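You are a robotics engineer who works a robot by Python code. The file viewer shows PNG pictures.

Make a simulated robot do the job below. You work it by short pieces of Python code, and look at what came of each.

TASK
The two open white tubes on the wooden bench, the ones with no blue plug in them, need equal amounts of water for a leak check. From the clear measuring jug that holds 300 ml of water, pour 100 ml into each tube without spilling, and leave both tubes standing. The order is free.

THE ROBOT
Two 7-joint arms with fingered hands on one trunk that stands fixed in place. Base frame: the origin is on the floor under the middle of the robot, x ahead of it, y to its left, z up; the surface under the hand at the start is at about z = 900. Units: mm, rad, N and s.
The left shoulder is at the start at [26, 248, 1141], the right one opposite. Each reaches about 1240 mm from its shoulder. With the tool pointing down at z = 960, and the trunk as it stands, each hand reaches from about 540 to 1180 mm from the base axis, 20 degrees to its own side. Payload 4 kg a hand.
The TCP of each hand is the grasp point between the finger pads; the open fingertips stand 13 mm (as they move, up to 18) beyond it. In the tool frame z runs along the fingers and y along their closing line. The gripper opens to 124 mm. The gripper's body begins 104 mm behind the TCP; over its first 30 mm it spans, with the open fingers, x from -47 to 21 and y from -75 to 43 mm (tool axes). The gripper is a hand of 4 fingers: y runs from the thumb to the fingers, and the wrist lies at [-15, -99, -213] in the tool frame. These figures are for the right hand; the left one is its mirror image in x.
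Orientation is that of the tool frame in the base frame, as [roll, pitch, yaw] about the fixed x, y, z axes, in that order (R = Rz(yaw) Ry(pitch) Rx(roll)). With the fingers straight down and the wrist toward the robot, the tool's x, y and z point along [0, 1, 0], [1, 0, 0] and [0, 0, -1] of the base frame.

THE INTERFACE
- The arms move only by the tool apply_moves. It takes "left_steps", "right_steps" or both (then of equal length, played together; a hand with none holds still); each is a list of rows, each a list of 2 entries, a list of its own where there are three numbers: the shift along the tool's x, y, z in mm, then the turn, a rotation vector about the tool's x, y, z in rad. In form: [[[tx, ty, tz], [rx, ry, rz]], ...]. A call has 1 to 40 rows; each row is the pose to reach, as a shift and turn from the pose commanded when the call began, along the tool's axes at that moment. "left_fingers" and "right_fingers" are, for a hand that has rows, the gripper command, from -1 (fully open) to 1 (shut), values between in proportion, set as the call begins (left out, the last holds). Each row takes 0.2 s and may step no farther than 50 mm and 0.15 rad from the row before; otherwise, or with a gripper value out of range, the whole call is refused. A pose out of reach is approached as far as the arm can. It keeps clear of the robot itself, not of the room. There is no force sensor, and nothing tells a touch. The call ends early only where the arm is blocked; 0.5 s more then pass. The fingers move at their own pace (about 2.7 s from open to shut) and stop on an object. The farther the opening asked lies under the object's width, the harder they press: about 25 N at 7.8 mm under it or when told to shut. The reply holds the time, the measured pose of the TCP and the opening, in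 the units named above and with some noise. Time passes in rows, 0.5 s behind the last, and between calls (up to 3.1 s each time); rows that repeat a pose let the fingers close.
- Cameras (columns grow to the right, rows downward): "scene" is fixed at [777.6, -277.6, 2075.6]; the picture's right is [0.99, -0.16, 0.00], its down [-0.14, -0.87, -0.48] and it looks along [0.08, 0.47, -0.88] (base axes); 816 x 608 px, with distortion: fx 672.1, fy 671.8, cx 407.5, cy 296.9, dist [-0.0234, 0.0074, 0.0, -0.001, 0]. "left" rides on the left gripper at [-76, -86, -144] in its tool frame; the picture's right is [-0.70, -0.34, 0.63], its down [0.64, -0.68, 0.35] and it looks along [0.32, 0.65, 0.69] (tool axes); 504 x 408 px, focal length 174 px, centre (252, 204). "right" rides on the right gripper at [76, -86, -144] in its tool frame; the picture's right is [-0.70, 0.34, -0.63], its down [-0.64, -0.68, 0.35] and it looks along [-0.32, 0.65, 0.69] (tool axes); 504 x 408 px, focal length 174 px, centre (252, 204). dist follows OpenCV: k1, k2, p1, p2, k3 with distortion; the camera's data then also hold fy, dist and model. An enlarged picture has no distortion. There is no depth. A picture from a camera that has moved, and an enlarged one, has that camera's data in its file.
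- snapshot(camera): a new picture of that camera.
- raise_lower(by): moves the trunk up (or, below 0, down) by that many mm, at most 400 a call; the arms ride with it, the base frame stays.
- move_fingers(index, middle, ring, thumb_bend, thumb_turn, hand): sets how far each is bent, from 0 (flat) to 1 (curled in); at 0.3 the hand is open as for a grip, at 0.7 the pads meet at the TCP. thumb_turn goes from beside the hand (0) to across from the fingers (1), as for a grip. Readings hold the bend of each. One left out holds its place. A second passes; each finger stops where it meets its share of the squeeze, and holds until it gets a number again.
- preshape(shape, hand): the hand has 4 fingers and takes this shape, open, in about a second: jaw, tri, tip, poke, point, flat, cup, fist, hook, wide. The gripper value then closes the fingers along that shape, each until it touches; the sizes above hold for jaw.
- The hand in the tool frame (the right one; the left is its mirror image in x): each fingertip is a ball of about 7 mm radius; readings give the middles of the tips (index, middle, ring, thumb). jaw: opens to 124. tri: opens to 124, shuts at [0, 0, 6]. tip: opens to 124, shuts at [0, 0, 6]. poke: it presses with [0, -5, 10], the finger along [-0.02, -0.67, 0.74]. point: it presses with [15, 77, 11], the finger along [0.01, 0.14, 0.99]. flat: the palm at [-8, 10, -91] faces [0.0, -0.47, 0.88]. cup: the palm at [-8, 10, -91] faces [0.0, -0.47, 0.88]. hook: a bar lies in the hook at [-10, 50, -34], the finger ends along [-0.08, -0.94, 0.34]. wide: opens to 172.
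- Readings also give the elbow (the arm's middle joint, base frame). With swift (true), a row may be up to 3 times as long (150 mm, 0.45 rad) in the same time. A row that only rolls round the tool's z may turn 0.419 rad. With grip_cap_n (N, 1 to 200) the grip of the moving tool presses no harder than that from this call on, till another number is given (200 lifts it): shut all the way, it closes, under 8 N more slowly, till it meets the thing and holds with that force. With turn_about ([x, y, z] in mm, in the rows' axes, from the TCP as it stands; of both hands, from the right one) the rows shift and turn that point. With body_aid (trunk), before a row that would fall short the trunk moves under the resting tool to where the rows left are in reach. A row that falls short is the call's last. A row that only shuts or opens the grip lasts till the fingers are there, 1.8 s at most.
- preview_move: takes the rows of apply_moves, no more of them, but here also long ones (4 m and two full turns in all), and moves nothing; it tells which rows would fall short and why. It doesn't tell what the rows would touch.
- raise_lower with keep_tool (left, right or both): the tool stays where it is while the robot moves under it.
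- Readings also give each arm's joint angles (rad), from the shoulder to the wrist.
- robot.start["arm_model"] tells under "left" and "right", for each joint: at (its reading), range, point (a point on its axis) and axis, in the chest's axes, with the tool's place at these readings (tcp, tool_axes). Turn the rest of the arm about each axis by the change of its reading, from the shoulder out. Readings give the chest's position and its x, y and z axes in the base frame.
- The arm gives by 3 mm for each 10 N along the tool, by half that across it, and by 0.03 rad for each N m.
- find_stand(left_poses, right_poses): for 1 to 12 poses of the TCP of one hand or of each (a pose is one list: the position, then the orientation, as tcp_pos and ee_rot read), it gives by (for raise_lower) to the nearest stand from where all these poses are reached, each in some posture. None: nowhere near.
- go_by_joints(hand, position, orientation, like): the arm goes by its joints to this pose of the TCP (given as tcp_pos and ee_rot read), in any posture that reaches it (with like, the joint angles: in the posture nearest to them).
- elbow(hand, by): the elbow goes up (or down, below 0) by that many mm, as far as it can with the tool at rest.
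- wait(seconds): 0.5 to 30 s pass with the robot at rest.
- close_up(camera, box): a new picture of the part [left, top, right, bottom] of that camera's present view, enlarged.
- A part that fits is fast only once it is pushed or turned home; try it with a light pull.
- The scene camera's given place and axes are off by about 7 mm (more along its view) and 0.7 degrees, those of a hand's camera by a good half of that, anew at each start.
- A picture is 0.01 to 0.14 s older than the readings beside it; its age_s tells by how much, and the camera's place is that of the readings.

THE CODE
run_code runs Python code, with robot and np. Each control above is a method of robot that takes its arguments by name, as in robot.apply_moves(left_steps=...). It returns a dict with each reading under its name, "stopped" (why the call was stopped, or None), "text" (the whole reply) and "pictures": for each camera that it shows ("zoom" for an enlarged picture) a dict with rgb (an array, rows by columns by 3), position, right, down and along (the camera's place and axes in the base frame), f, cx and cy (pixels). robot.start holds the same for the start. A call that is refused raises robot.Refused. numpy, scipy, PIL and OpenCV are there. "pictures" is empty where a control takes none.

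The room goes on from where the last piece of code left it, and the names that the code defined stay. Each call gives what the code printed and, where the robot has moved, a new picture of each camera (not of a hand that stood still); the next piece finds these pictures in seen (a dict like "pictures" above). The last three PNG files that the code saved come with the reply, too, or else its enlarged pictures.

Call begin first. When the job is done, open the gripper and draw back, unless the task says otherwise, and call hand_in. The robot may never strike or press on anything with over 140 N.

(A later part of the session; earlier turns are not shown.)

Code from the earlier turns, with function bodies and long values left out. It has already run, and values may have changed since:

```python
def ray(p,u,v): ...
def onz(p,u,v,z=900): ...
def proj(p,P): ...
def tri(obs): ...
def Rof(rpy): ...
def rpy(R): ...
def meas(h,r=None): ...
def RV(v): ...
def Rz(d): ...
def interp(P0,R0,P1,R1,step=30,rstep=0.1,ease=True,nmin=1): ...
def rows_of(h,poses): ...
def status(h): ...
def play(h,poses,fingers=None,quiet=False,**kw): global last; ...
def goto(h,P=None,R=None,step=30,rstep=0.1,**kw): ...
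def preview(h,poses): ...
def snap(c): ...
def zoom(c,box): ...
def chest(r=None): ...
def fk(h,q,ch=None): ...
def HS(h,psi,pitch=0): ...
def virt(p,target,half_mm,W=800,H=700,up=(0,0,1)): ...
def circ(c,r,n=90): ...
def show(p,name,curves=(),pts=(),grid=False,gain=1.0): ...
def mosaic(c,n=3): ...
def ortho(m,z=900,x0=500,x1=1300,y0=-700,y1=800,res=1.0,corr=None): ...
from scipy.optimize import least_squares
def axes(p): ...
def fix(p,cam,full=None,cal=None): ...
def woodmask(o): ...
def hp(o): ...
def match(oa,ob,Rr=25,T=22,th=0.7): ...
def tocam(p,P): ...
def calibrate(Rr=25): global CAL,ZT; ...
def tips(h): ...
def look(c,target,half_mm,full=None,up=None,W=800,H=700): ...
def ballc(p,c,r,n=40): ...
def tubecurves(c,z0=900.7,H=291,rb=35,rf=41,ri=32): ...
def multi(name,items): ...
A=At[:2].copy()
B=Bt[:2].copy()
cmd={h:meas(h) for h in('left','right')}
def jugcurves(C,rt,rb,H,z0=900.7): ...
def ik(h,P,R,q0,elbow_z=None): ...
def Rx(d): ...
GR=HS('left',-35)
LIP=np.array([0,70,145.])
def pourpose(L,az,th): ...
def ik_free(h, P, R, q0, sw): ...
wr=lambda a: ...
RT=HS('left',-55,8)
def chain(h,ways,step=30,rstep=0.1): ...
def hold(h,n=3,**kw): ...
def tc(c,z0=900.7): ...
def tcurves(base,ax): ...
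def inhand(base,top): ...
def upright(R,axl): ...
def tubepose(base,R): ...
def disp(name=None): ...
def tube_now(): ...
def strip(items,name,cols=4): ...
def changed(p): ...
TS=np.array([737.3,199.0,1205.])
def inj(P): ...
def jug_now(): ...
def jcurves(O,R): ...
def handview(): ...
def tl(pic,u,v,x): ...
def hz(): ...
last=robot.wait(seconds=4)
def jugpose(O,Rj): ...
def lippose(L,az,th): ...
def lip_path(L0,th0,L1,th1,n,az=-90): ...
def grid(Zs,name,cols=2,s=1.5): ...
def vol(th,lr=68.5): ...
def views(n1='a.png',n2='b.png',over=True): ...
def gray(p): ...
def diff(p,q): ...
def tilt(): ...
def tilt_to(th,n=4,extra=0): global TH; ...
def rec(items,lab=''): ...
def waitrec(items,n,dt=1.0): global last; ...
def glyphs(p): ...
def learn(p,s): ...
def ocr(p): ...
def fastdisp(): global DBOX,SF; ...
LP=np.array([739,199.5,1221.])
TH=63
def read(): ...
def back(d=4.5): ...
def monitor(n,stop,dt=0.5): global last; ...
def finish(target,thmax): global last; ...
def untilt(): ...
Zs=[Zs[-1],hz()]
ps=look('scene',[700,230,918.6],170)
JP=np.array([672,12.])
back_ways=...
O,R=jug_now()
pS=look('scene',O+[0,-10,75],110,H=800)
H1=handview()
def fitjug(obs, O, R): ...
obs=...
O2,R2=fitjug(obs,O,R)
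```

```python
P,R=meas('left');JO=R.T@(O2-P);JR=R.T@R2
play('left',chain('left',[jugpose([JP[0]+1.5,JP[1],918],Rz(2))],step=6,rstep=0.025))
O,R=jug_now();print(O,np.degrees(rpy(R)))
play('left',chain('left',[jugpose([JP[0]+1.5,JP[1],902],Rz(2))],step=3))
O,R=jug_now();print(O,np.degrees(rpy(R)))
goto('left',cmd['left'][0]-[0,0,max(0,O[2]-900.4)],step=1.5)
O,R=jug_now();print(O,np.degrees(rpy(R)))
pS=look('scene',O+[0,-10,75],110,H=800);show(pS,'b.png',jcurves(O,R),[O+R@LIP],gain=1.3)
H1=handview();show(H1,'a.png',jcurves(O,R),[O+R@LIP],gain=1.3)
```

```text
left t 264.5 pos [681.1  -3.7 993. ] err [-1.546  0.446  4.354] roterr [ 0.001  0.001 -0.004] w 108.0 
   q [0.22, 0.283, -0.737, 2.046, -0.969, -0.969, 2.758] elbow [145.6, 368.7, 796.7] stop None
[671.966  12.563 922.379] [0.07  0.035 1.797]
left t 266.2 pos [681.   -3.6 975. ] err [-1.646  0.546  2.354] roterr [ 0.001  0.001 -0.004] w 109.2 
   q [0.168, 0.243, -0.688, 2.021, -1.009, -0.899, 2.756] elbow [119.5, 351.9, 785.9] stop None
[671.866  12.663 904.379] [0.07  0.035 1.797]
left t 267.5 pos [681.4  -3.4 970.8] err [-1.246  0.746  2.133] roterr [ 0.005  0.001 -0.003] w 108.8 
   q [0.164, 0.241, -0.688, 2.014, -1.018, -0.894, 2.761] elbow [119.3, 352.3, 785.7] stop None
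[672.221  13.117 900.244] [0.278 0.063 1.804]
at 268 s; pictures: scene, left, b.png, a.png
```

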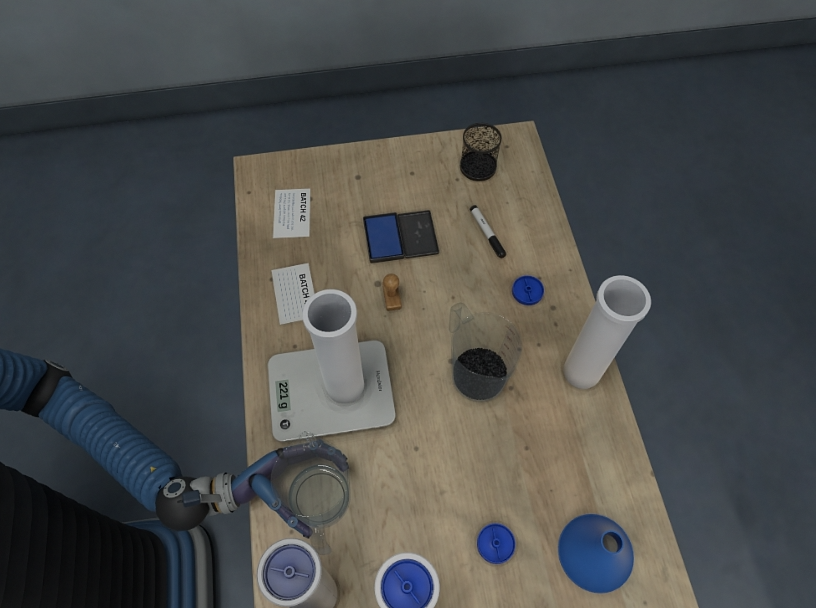

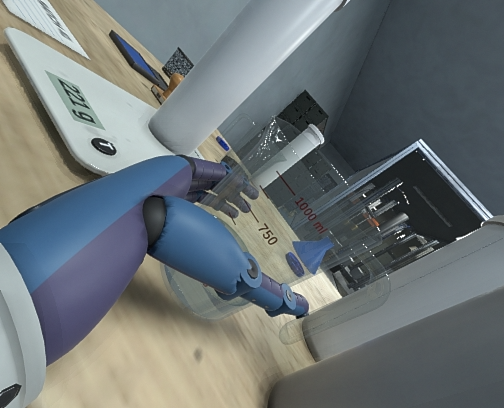

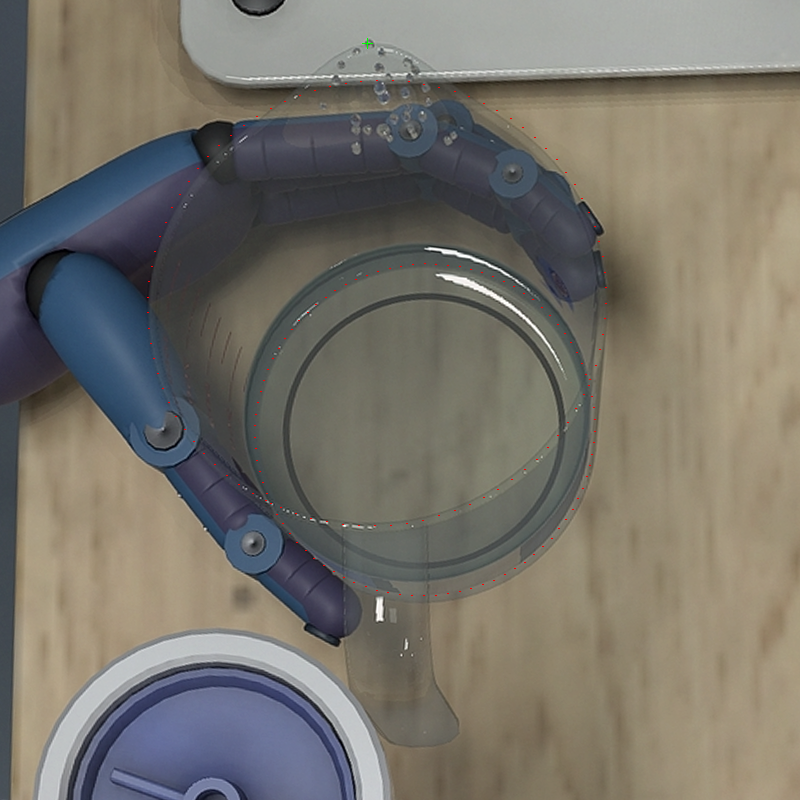

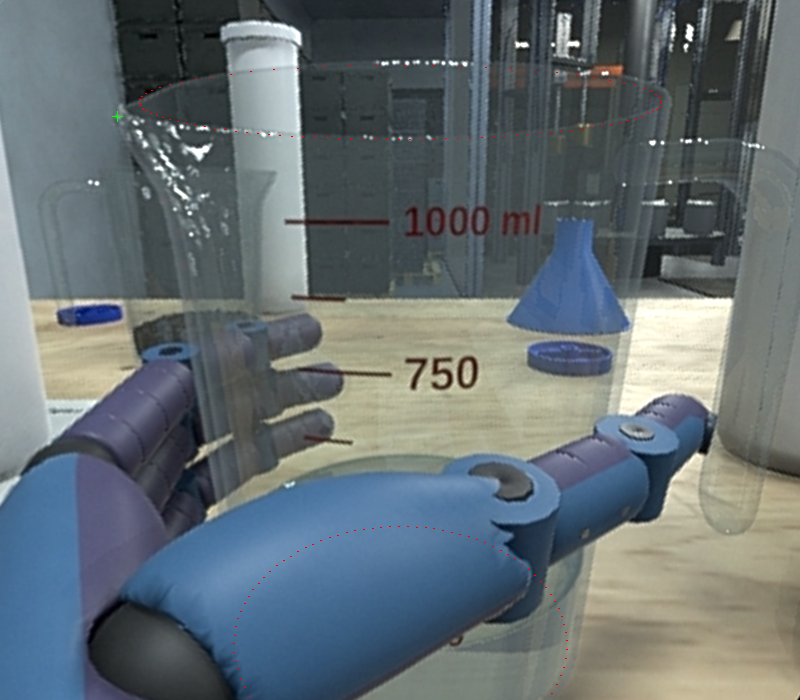

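```python
def release_jug():
    hold('left',3,grip_cap_n=8)
    hold('left',8,fingers=-0.8,grip_cap_n=8);print(last['left_fingertips'])
release_jug()
P=cmd['left'][0]
play('left',chain('left',[(P-GR[:,2]*20+GR[:,1]*4+[0,0,8],GR)],step=6,rstep=0.03))
pS=look('scene',[JP[0]-20,JP[1],975],130,H=800);show(pS,'b.png',jugcurves(JP,59.7,50,145),tips('left'),gain=1.3)
```

```text
left t 268.7 pos [681.9  -3.1 970.5] err [-0.746  1.046  1.833] roterr [ 0.005  0.001 -0.003] w 110.5 
   q [0.164, 0.241, -0.686, 2.014, -1.014, -0.895, 2.759] elbow [119.3, 352.3, 785.7] stop None
left t 271.6 pos [681.8  -1.6 969.6] err [-0.846  2.546  0.933] roterr [ 0.002  0.001 -0.005] w 154.2 
   q [0.162, 0.241, -0.686, 2.014, -1.018, -0.892, 2.765] elbow [119.3, 352.3, 785.7] stop None
[[-7.6, 85.4, -5.0], [9.3, 84.6, -5.3], [25.3, 85.1, -10.5], [-0.3, -85.0, -7.8]]
left t 273.2 pos [666.   10.2 978.1] err [-2.557 -0.403  1.433] roterr [0.001 0.002 0.002] w 154.2 
   q [0.169, 0.297, -0.688, 2.101, -0.859, -0.953, 2.592] elbow [121.6, 376.5, 793.3] stop None
at 273 s; pictures: scene, left, b.png
```

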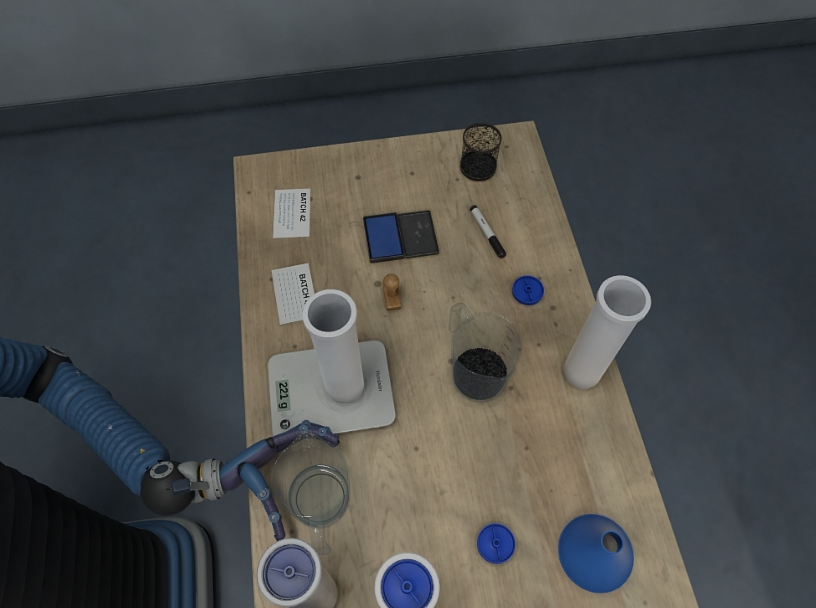

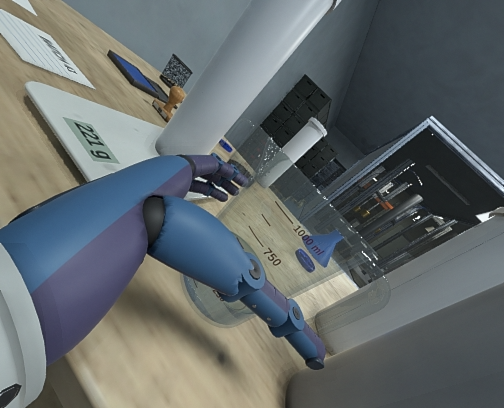

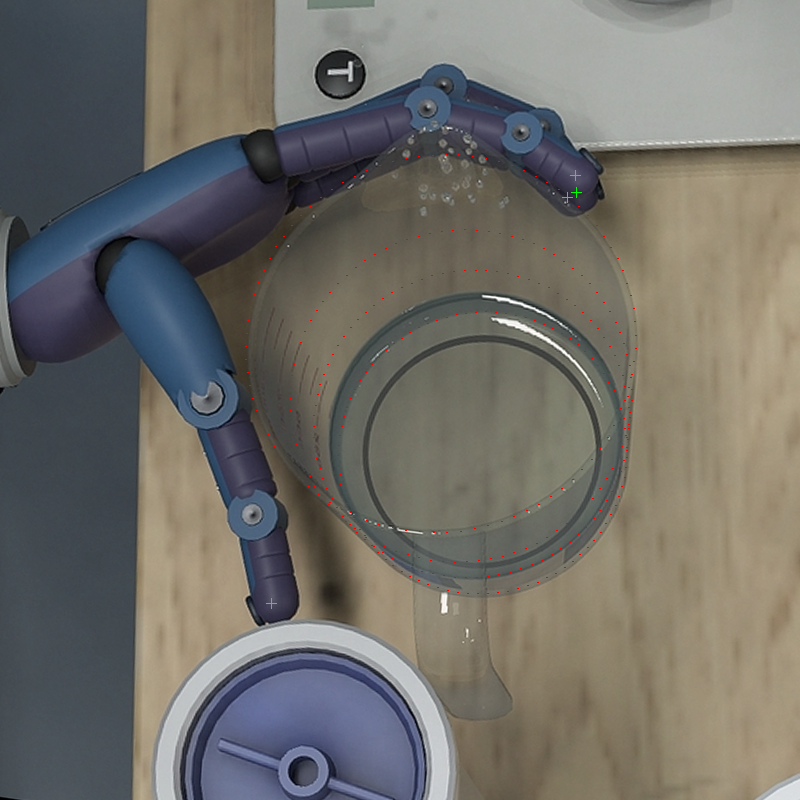

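```python
JP=np.array([672.3,11.6])
def retreat_jug():
    P=cmd['left'][0]
    play('left',chain('left',[(P-GR[:,2]*30+[0,0,12],GR),(P-GR[:,2]*115+[0,0,20],GR),([570,225,1060],HS('left',-45,0))],step=18,rstep=0.07))
retreat_jug()
last=robot.preshape(shape='jaw',hand='left')
PT=np.array([TS[0],TS[1],918.6+219])
play('left',chain('left',[(PT-RT[:,2]*115,RT)]),fingers=-0.7,grip_cap_n=30)
off=meas('left')[0]-cmd['left'][0]
goto('left',PT+RT[:,2]*1-off*0.6,step=15)
P,R=meas('left');print('tube in tool',R.T@(np.array([TS[0],TS[1],P[2]])-P),last['left_fingertips'],read())
p=look('scene',[TS[0],TS[1],1140],100);show(p,'a.png',tc(TS[:2],918.6),tips('left'))
```

```text
left t 279.2 pos [ 569.5  226.9 1062.1] err [-0.5  1.9  2.1] roterr [-0.005  0.005  0.001] w 154.2 
   q [-0.129, 0.768, -0.239, 2.442, -0.356, -0.705, 2.564] elbow [-3.7, 604.1, 904.3] stop None
left t 283.0 pos [ 671.2  292.2 1155.4] err [-0.781 -0.086  1.795] roterr [0.002 0.004 0.002] w 105.4 
   q [0.297, 1.164, -0.365, 2.262, 0.23, -0.574, 2.468] elbow [109.8, 720.1, 1086.4] stop None
left t 285.7 pos [ 737.   198.1 1138. ] err [-1.336 -0.14   1.616] roterr [0.002 0.004 0.002] w 105.4 
   q [0.525, 0.892, -0.564, 2.157, 0.188, -0.719, 2.328] elbow [209.6, 639.0, 1003.3] stop None
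tube in tool [ 0.079  0.763 -0.558] [[-8.3, 60.2, 4.7], [8.1, 59.8, 5.8], [25.3, 59.5, -0.2], [0.3, -61.1, 4.4]] 221
at 286 s; pictures: scene, left, a.png
```

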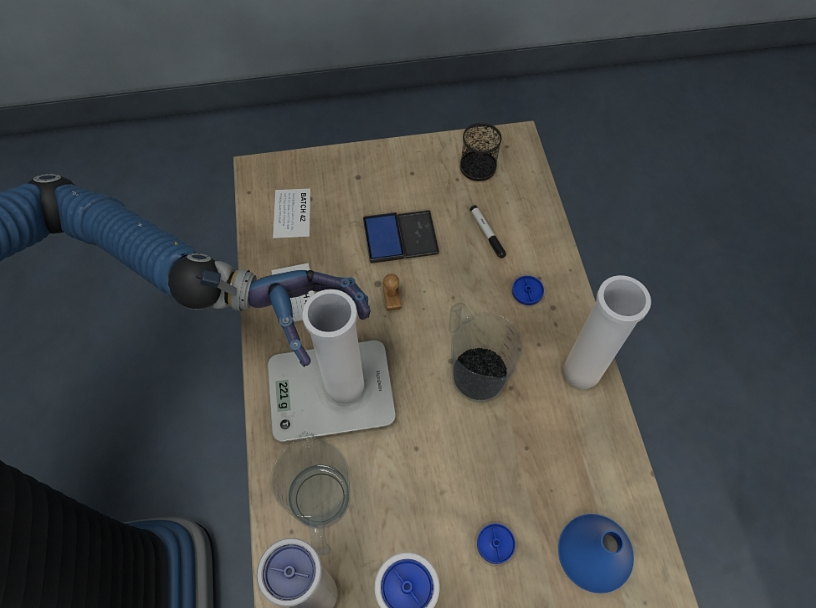

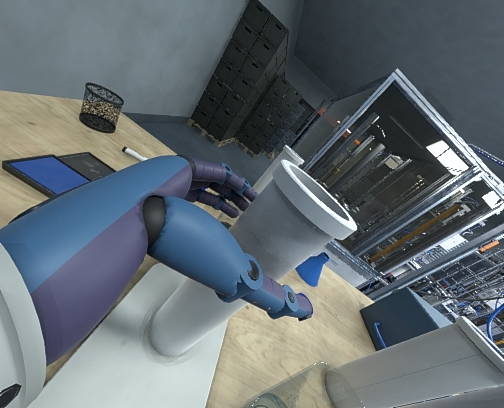

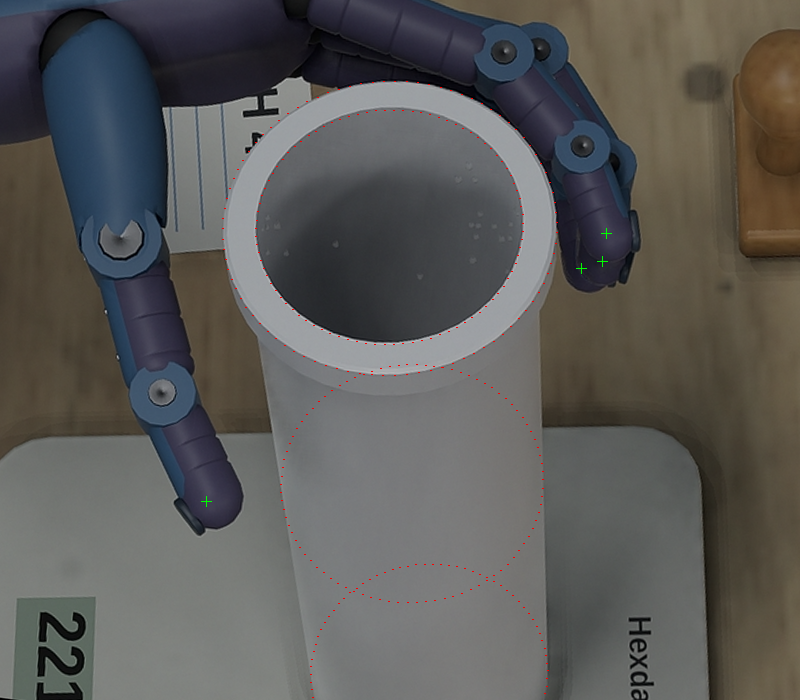

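```python
def grip_tube(cap=17):
    hold('left',3,fingers=-0.3,quiet=True)
    hold('left',8,fingers=1,grip_cap_n=6,quiet=True)
    hold('left',5,fingers=1,grip_cap_n=cap);print(last['left_fingertips'],last['left_bend'])
goto('left',cmd['left'][0]-RT[:,1]*2.5,step=3)
grip_tube()
G0=meas('left')
goto('left',cmd['left'][0]+[0,0,25],step=6);hold('left',3);print(last['left_fingertips'],read())
bl=G0[1].T@(np.array([TS[0],TS[1],918.6])-G0[0]);al=G0[1].T@np.array([0,0,1.])
b,a=tube_now();print(b,a)
ps=look('scene',b+[0,0,150],120,H=900);show(ps,'a.png',tcurves(b,a))
pl=look('left',b+[0,0,170],200,H=900);show(pl,'b.png',tcurves(b,a))
```

```text
left t 286.6 pos [ 734.8  197.  1138.2] err [-1.488  0.194  1.816] roterr [0.002 0.004 0.002] w 105.4 
   q [0.524, 0.888, -0.562, 2.162, 0.187, -0.724, 2.328] elbow [209.7, 640.7, 1006.0] stop None
left t 291.4 pos [ 734.8  197.2 1138.3] err [-1.488  0.394  1.916] roterr [0.003 0.003 0.002] w 82.0 
   q [0.524, 0.888, -0.562, 2.162, 0.187, -0.724, 2.328] elbow [209.7, 640.7, 1006.0] stop None
[[-7.8, 45.2, 4.9], [8.7, 44.5, 4.5], [24.7, 45.3, -0.8], [-0.1, -45.2, 6.0]] [0.46, 0.45, 0.46, 0.43, 1.0]
left t 293.1 pos [ 735.9  197.6 1163.8] err [-0.388  0.794  2.416] roterr [0.002 0.004 0.002] w 82.0 
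   q [0.572, 0.902, -0.567, 2.176, 0.234, -0.757, 2.321] elbow [219.4, 647.2, 1016.9] stop None
left t 293.8 pos [ 735.9  197.5 1163.4] err [-0.388  0.694  2.016] roterr [0.002 0.004 0.002] w 81.6 
   q [0.571, 0.902, -0.567, 2.175, 0.232, -0.757, 2.321] elbow [219.4, 647.2, 1016.9] stop None
[[-8.1, 44.0, 5.3], [8.7, 44.5, 4.5], [25.8, 44.4, 0.1], [1.1, -45.9, 6.4]] 0
[738.093 199.08  943.695] [0.001 0.001 1.   ]
at 294 s; pictures: scene, left, a.png, b.png
```

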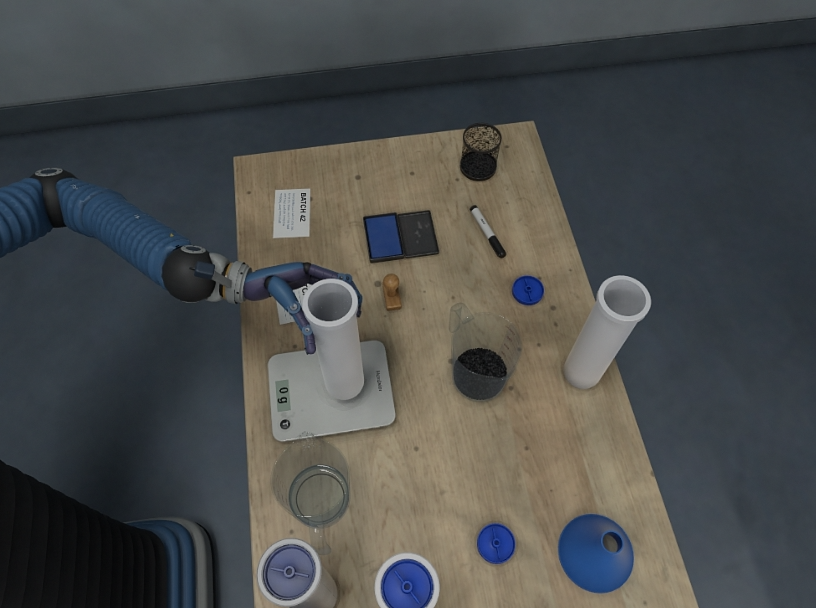

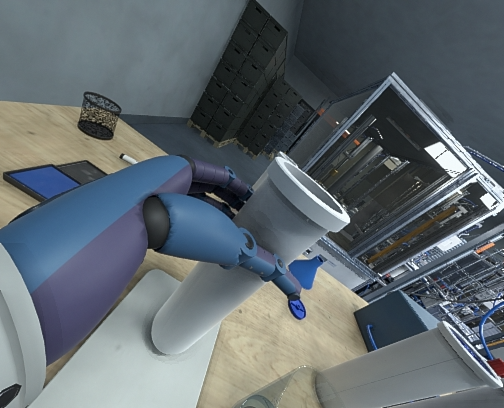

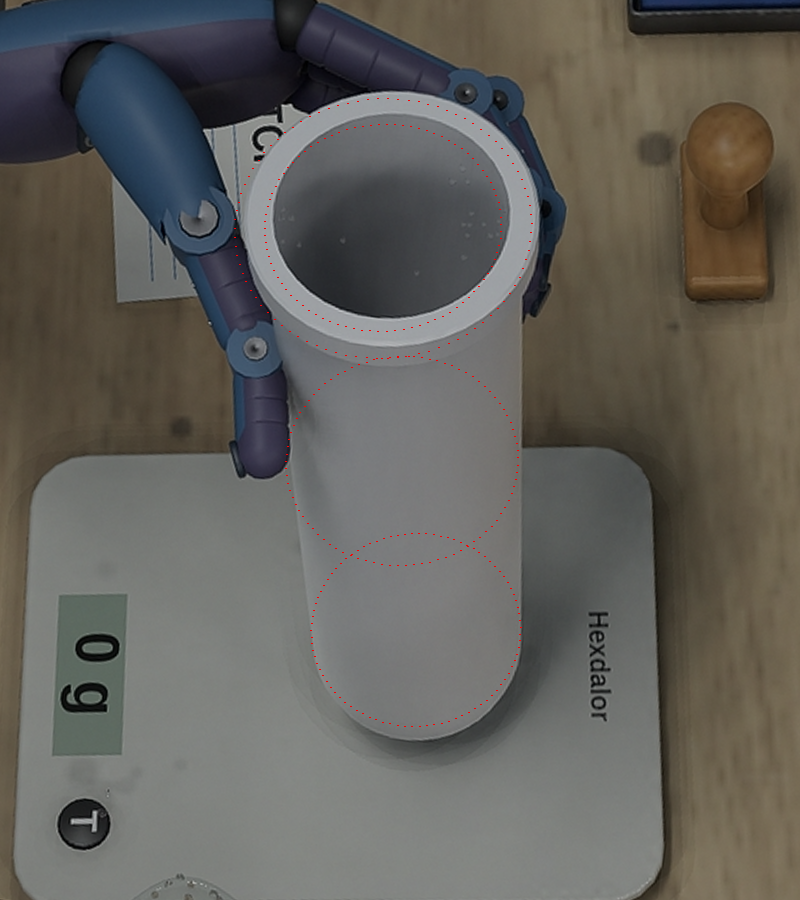

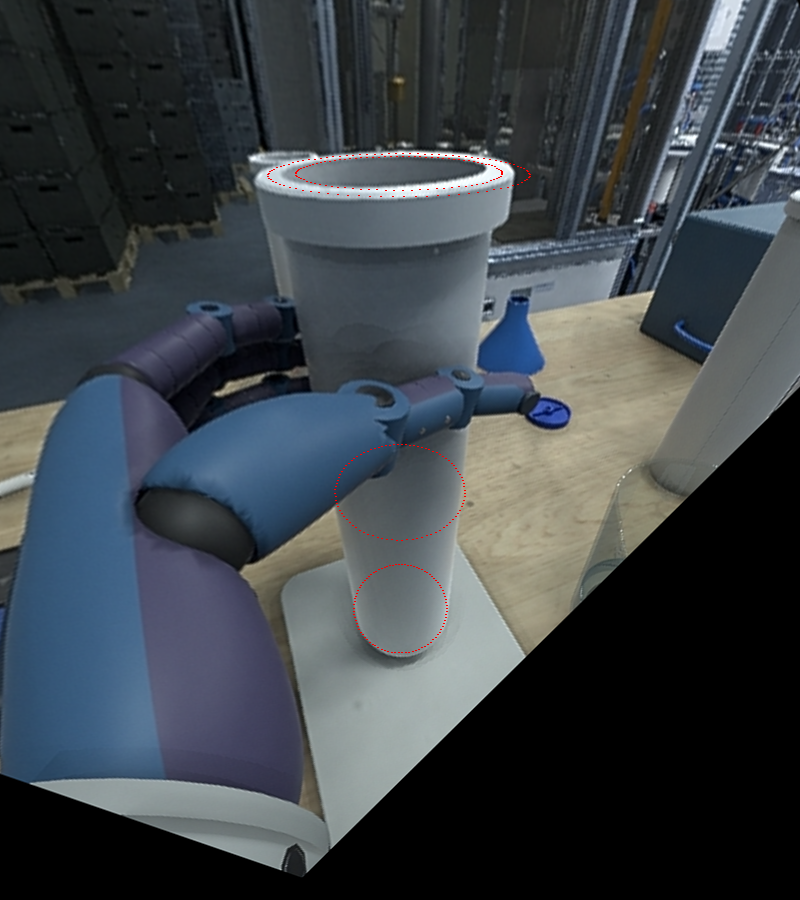

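```python
top=onz(ps,391,216,b[2]+286.5)
bl,al=inhand(b+[0,-2.3,0],top);RU=upright(cmd['left'][1],al)
play('left',chain('left',[tubepose([760,185,958],RU),tubepose([830,110,958],RU),tubepose([*A,945],RU),tubepose([*A,908],RU)],step=20))
b,a=tube_now();print(b,a)
ps=look('scene',b+[0,0,150],100,H=800);show(ps,'a.png',tcurves(b,a))
pl=look('left',b+[0,0,170],200,H=900);show(pl,'b.png',tcurves(b,a))
```

```text
left t 300.3 pos [ 846.3  -40.1 1128.7] err [-1.585  0.086  1.054] roterr [ 0.002 -0.001  0.002] w 80.8 
   q [0.771, 0.398, -0.791, 1.847, -0.049, -0.873, 2.267] elbow [368.8, 426.6, 947.2] stop None
[850.795 -36.01  909.067] [-0.001 -0.002  1.   ]
at 300 s; pictures: scene, left, a.png, b.png
```

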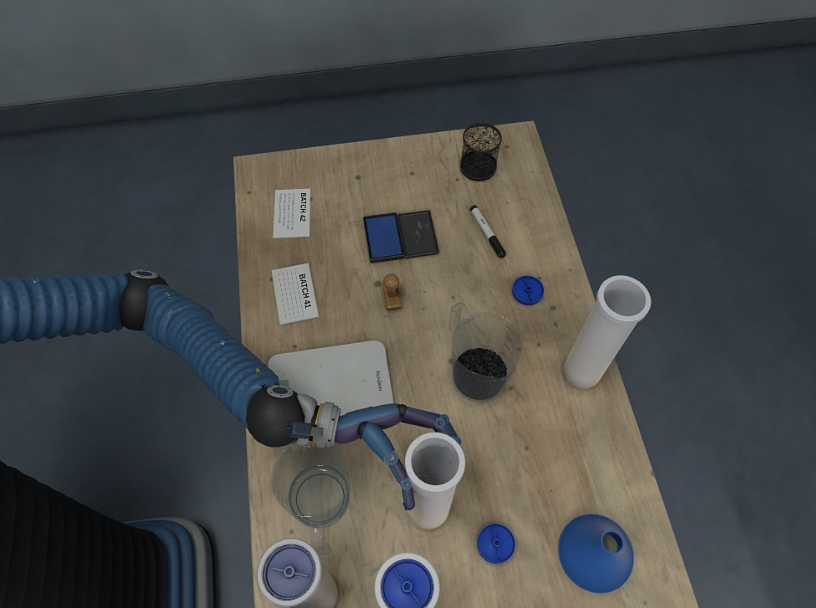

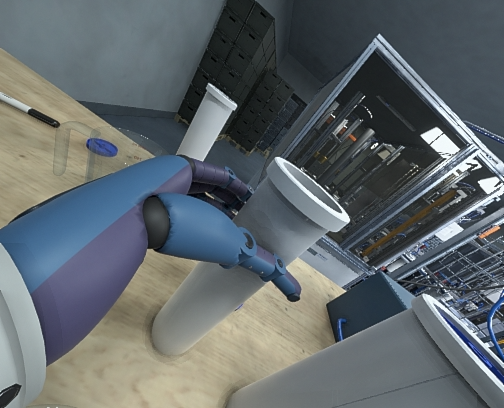

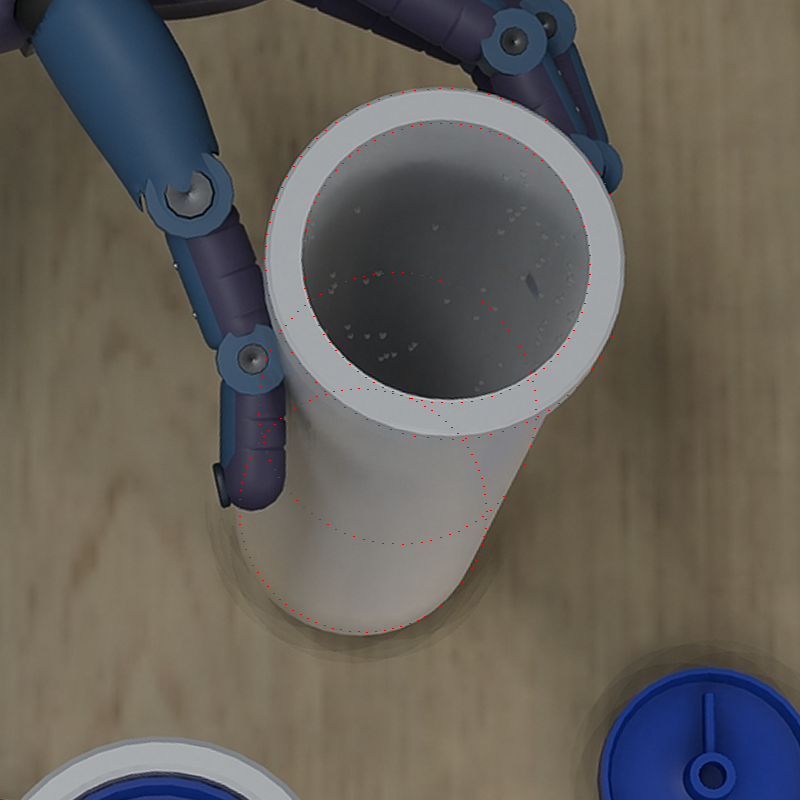

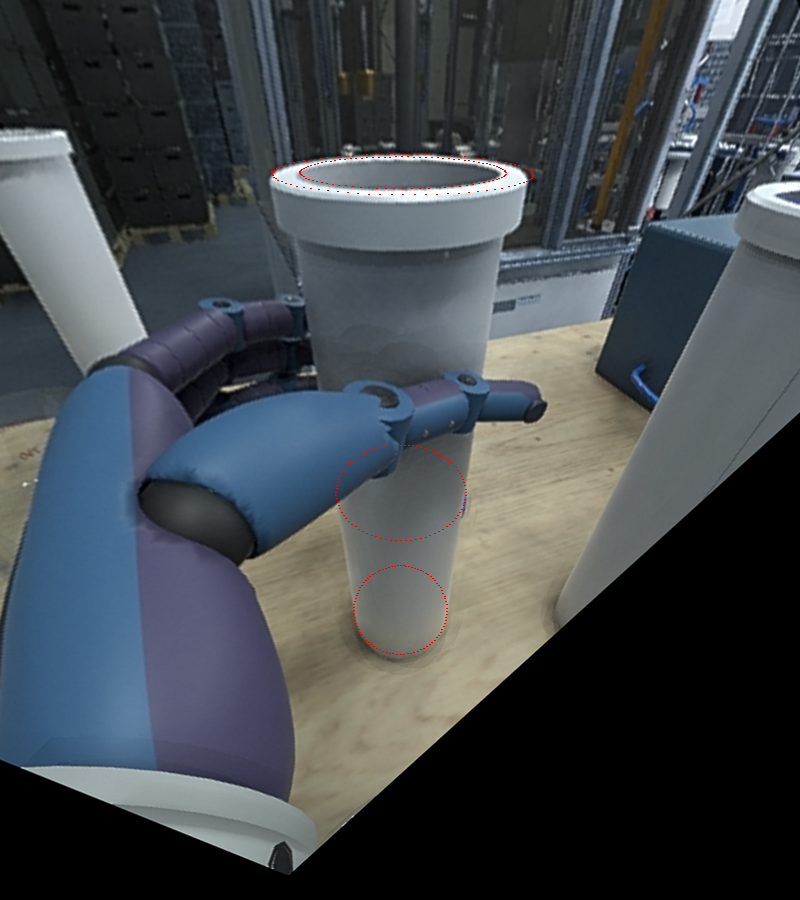

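```python
def set_tube(zs):
    z=tube_now()[0][2];goto('left',cmd['left'][0]-[0,0,z-zs-2],step=2,quiet=True)
    z=tube_now()[0][2];goto('left',cmd['left'][0]-[0,0,z-zs+0.5],step=1,quiet=True);hold('left',2,quiet=True);print(tube_now())
def release_tube():
    hold('left',3,grip_cap_n=5,quiet=True)
    hold('left',4,fingers=-0.45,quiet=True)
    hold('left',5,fingers=-0.9,grip_cap_n=20)
set_tube(900.7);release_tube()
Rc=cmd['left'][1];d=np.array([Rc[0,2],Rc[1,2],0]);d/=np.linalg.norm(d)
goto('left',cmd['left'][0]-d*115+[0,0,15],step=20)
RB=HS('left',-47,8);PB=np.array([*B,1123.])
ways=[(np.array([820,200,1170.]),RB),(PB-RB[:,2]*120+[0,0,10],RB)]
preview('left',ways+[(PB,RB),(PB+[0,0,180],RB),(np.array([740,200,1300.]),RB),(np.array([740,200,1140.]),RB)])
ps=look('scene',[*A,1050],100,H=800);show(ps,'a.png',tc(A))
```

```text
(array([850.412, -35.267, 901.764]), array([-0.001, -0.002,  1.   ]))
left t 312.1 pos [ 846.3  -39.3 1121.5] err [-1.585  0.886  2.488] roterr [ 0.     0.    -0.001] w 112.0 
   q [0.759, 0.396, -0.787, 1.841, -0.058, -0.86, 2.265] elbow [364.7, 423.2, 946.1] stop None
left t 314.2 pos [ 778.8   55.  1135.6] err [-2.891  1.147  1.588] roterr [ 0.001 -0.001  0.001] w 112.0 
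   q [0.674, 0.604, -0.721, 2.061, 0.035, -0.883, 2.283] elbow [304.0, 523.8, 953.2] stop None
every row is in reach
left fingertips at the last pose, as now bent (base frame): [[791.0, 241.0, 1149.0], [790.0, 243.0, 1132.0], [785.0, 249.0, 1116.0], [692.0, 154.0, 1141.0]]
at 314 s; pictures: scene, left, a.png
```

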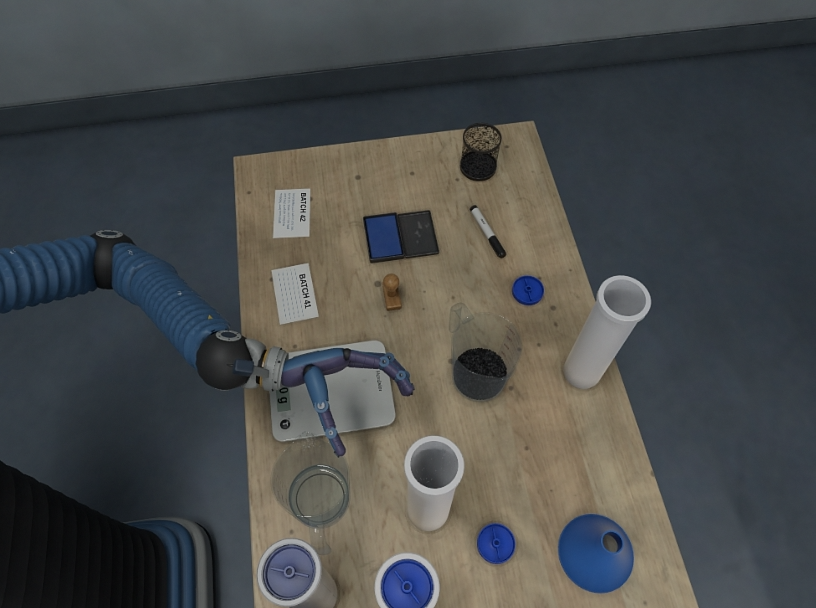

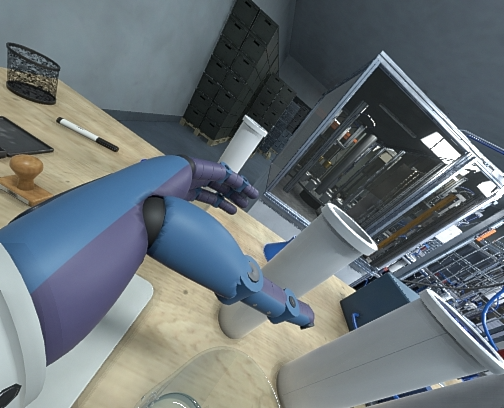

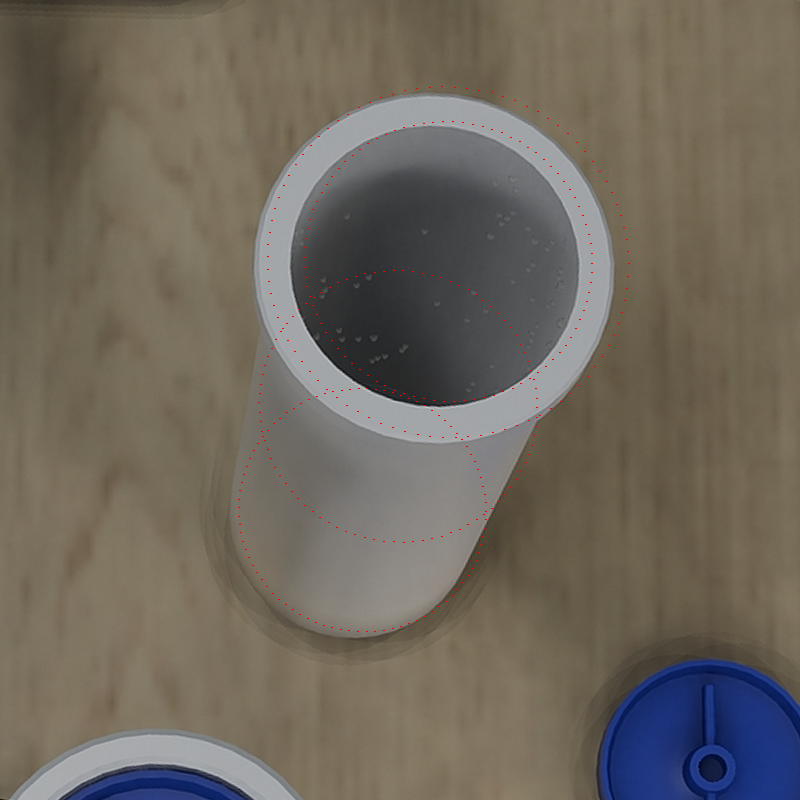

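```python
play('left',chain('left',[(np.array([810,200,1175.]),RB)]),fingers=-0.7)
last=robot.preshape(shape='jaw',hand='left')
play('left',chain('left',[(np.array([960,260,1175.]),RB)]),fingers=-0.7)
play('left',chain('left',[(PB-RB[:,2]*110+[0,0,8],RB)],step=20))
print(fk('left',last['left_joint angles'])[2][[3,5]],chest()[0])
p=look('left',[*B,1130],90);show(p,'b.png',tc(B),tips('left'))
```

```text
left t 316.3 pos [ 810.2  201.3 1175.2] err [0.2 1.3 0.2] roterr [ 0.002  0.001 -0.002] w 104.5 
   q [0.667, 0.778, -0.592, 2.047, 0.141, -0.862, 2.32] elbow [270.5, 597.6, 1001.7] stop None
left t 319.3 pos [ 960.3  261.2 1176.7] err [0.3 1.2 1.7] roterr [ 0.002 -0.    -0.004] w 105.7 
   q [0.869, 0.721, -0.675, 1.635, 0.302, -0.62, 2.176] elbow [338.9, 572.4, 1046.7] stop None
left t 322.0 pos [1101.6  244.2 1148.8] err [0.346 0.338 2.491] roterr [ 0.002 -0.    -0.001] w 105.7 
   q [1.068, 0.522, -0.801, 1.154, 0.375, -0.396, 2.051] elbow [428.6, 482.5, 1084.3] stop None
[[ 429.678  484.412 1081.846]
 [ 878.327  333.809 1170.054]] [ -21.4    0.1 1282.7]
at 322 s; pictures: scene, left, b.png
```

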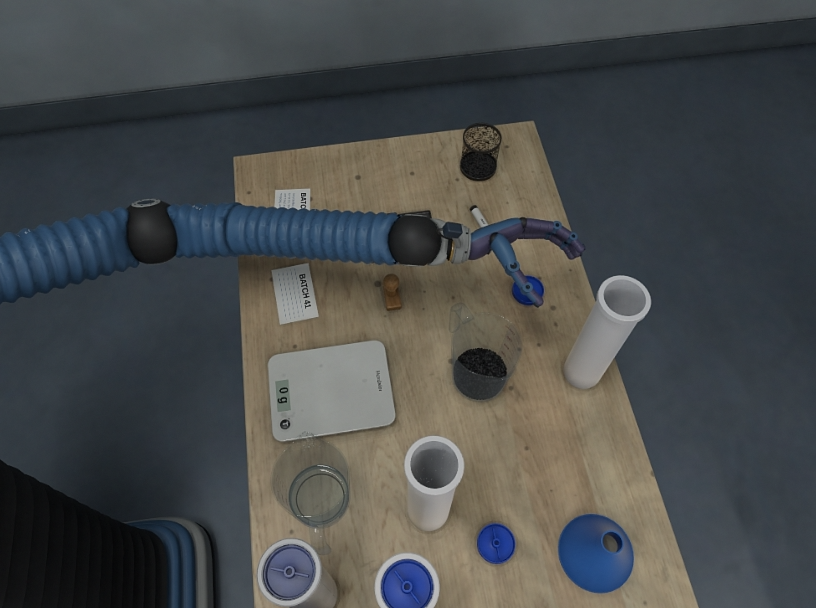

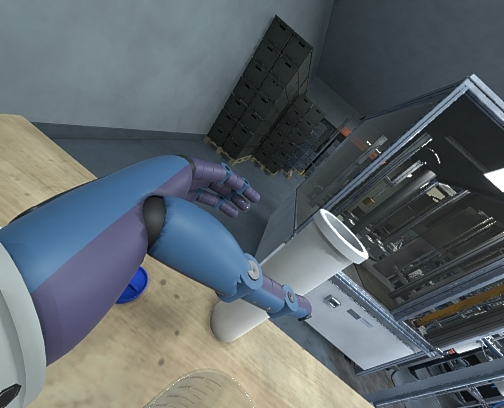

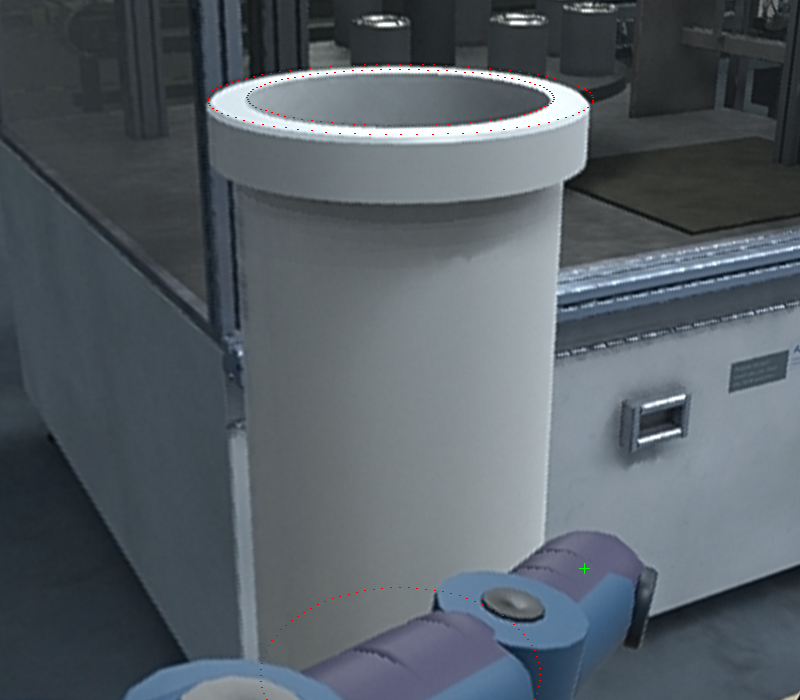

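```python
off=meas('left')[0]-cmd['left'][0]
goto('left',PB+RB[:,2]*1-RB[:,1]*3.5-off*0.6,step=14)
P,R=meas('left');print('tube in tool',R.T@(np.array([*B,P[2]])-P),last['left_fingertips'])
p=look('scene',[*B,1130],110);show(p,'a.png',tc(B),tips('left'))
p=look('left',[*B,1130],90);show(p,'b.png',tc(B),tips('left'))
```

```text
left t 325.2 pos [1172.6  162.3 1122.6] err [-0.852  1.418  1.234] roterr [ 0.005 -0.    -0.002] w 105.7 
   q [1.161, 0.291, -0.808, 0.806, 0.312, -0.274, 2.016] elbow [484.2, 372.8, 1105.5] stop None
tube in tool [-0.075  3.447  0.61 ] [[-8.0, 59.2, 5.1], [9.3, 60.0, 4.5], [26.0, 61.7, 0.0], [-0.4, -60.9, 4.1]]
at 325 s; pictures: scene, left, a.png, b.png
```

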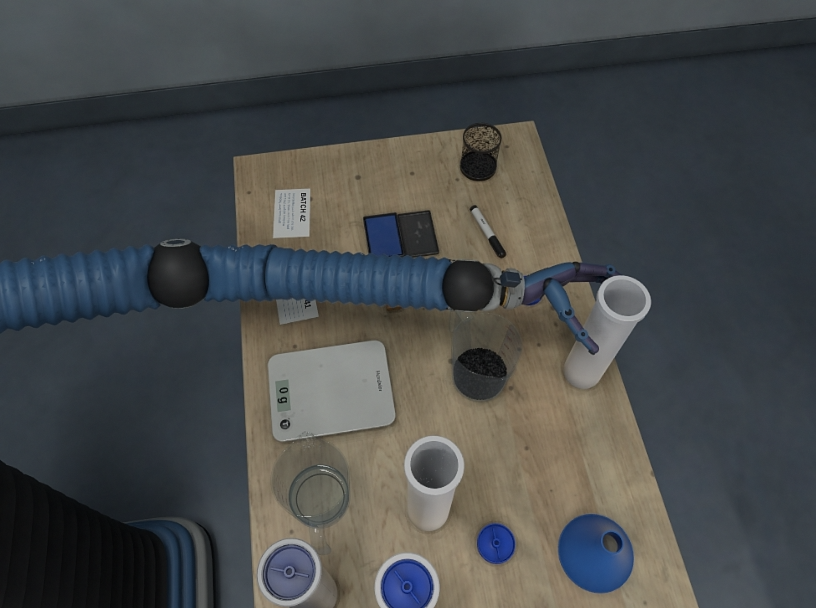

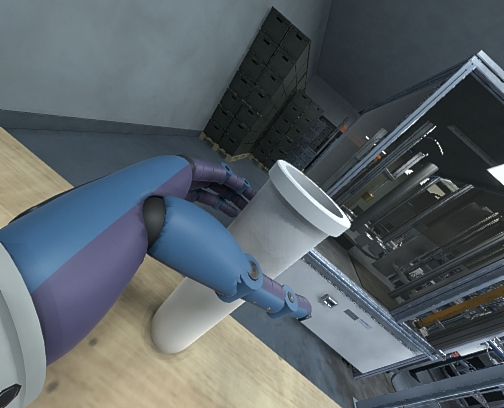

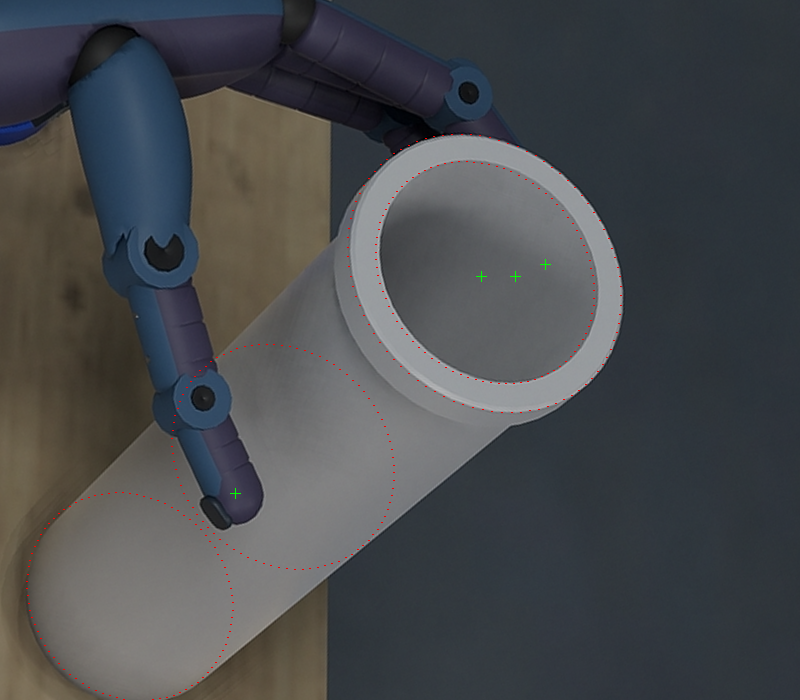

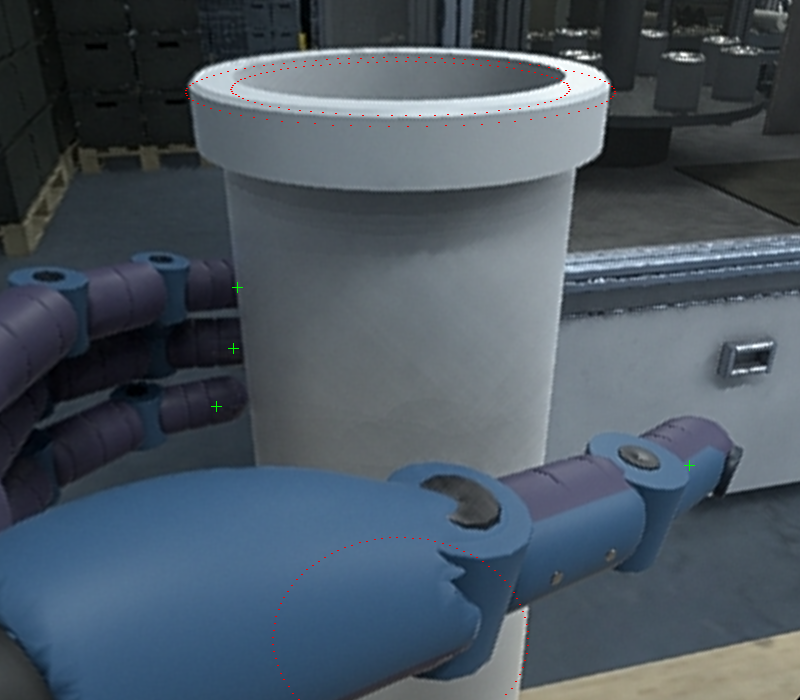

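```python
grip_tube(16)
G0=meas('left')
goto('left',cmd['left'][0]+[0,0,25],step=6);hold('left',3);print(last['left_fingertips'])
bl=G0[1].T@(np.array([*B,900.7])-G0[0]);al=G0[1].T@np.array([0,0,1.])
b,a=tube_now();print(b,a)
ps=look('scene',b+[0,0,150],150,H=800);show(ps,'a.png',tcurves(b,a))
pl=look('left',b+[0,0,170],200,H=900);show(pl,'b.png',tcurves(b,a))
```

```text
left t 330.7 pos [1172.3  161.3 1122.9] err [-1.152  0.418  1.534] roterr [ 0.004 -0.003 -0.002] w 80.7 
   q [1.157, 0.291, -0.803, 0.813, 0.305, -0.278, 2.016] elbow [481.6, 367.9, 1103.9] stop None
[[-8.2, 44.4, 5.3], [8.7, 45.1, 5.0], [25.4, 45.6, 0.2], [0.2, -45.5, 6.3]] [0.46, 0.46, 0.46, 0.43, 0.99]
left t 332.4 pos [1171.5  160.9 1148.6] err [-1.952  0.018  2.234] roterr [ 0.004  0.    -0.003] w 81.3 
   q [1.18, 0.304, -0.812, 0.84, 0.34, -0.314, 2.0] elbow [487.1, 376.3, 1116.6] stop None
left t 333.1 pos [1171.6  160.8 1148.6] err [-1.852 -0.082  2.234] roterr [ 0.004  0.    -0.003] w 80.7 
   q [1.18, 0.304, -0.812, 0.84, 0.34, -0.312, 2.0] elbow [487.1, 376.3, 1116.6] stop None
[[-7.8, 43.3, 5.2], [8.7, 45.1, 5.0], [26.2, 44.1, 0.4], [1.0, -44.8, 7.2]]
[1174.128  163.655  926.39 ] [0.003 0.    1.   ]
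at 333 s; pictures: scene, left, a.png, b.png
```

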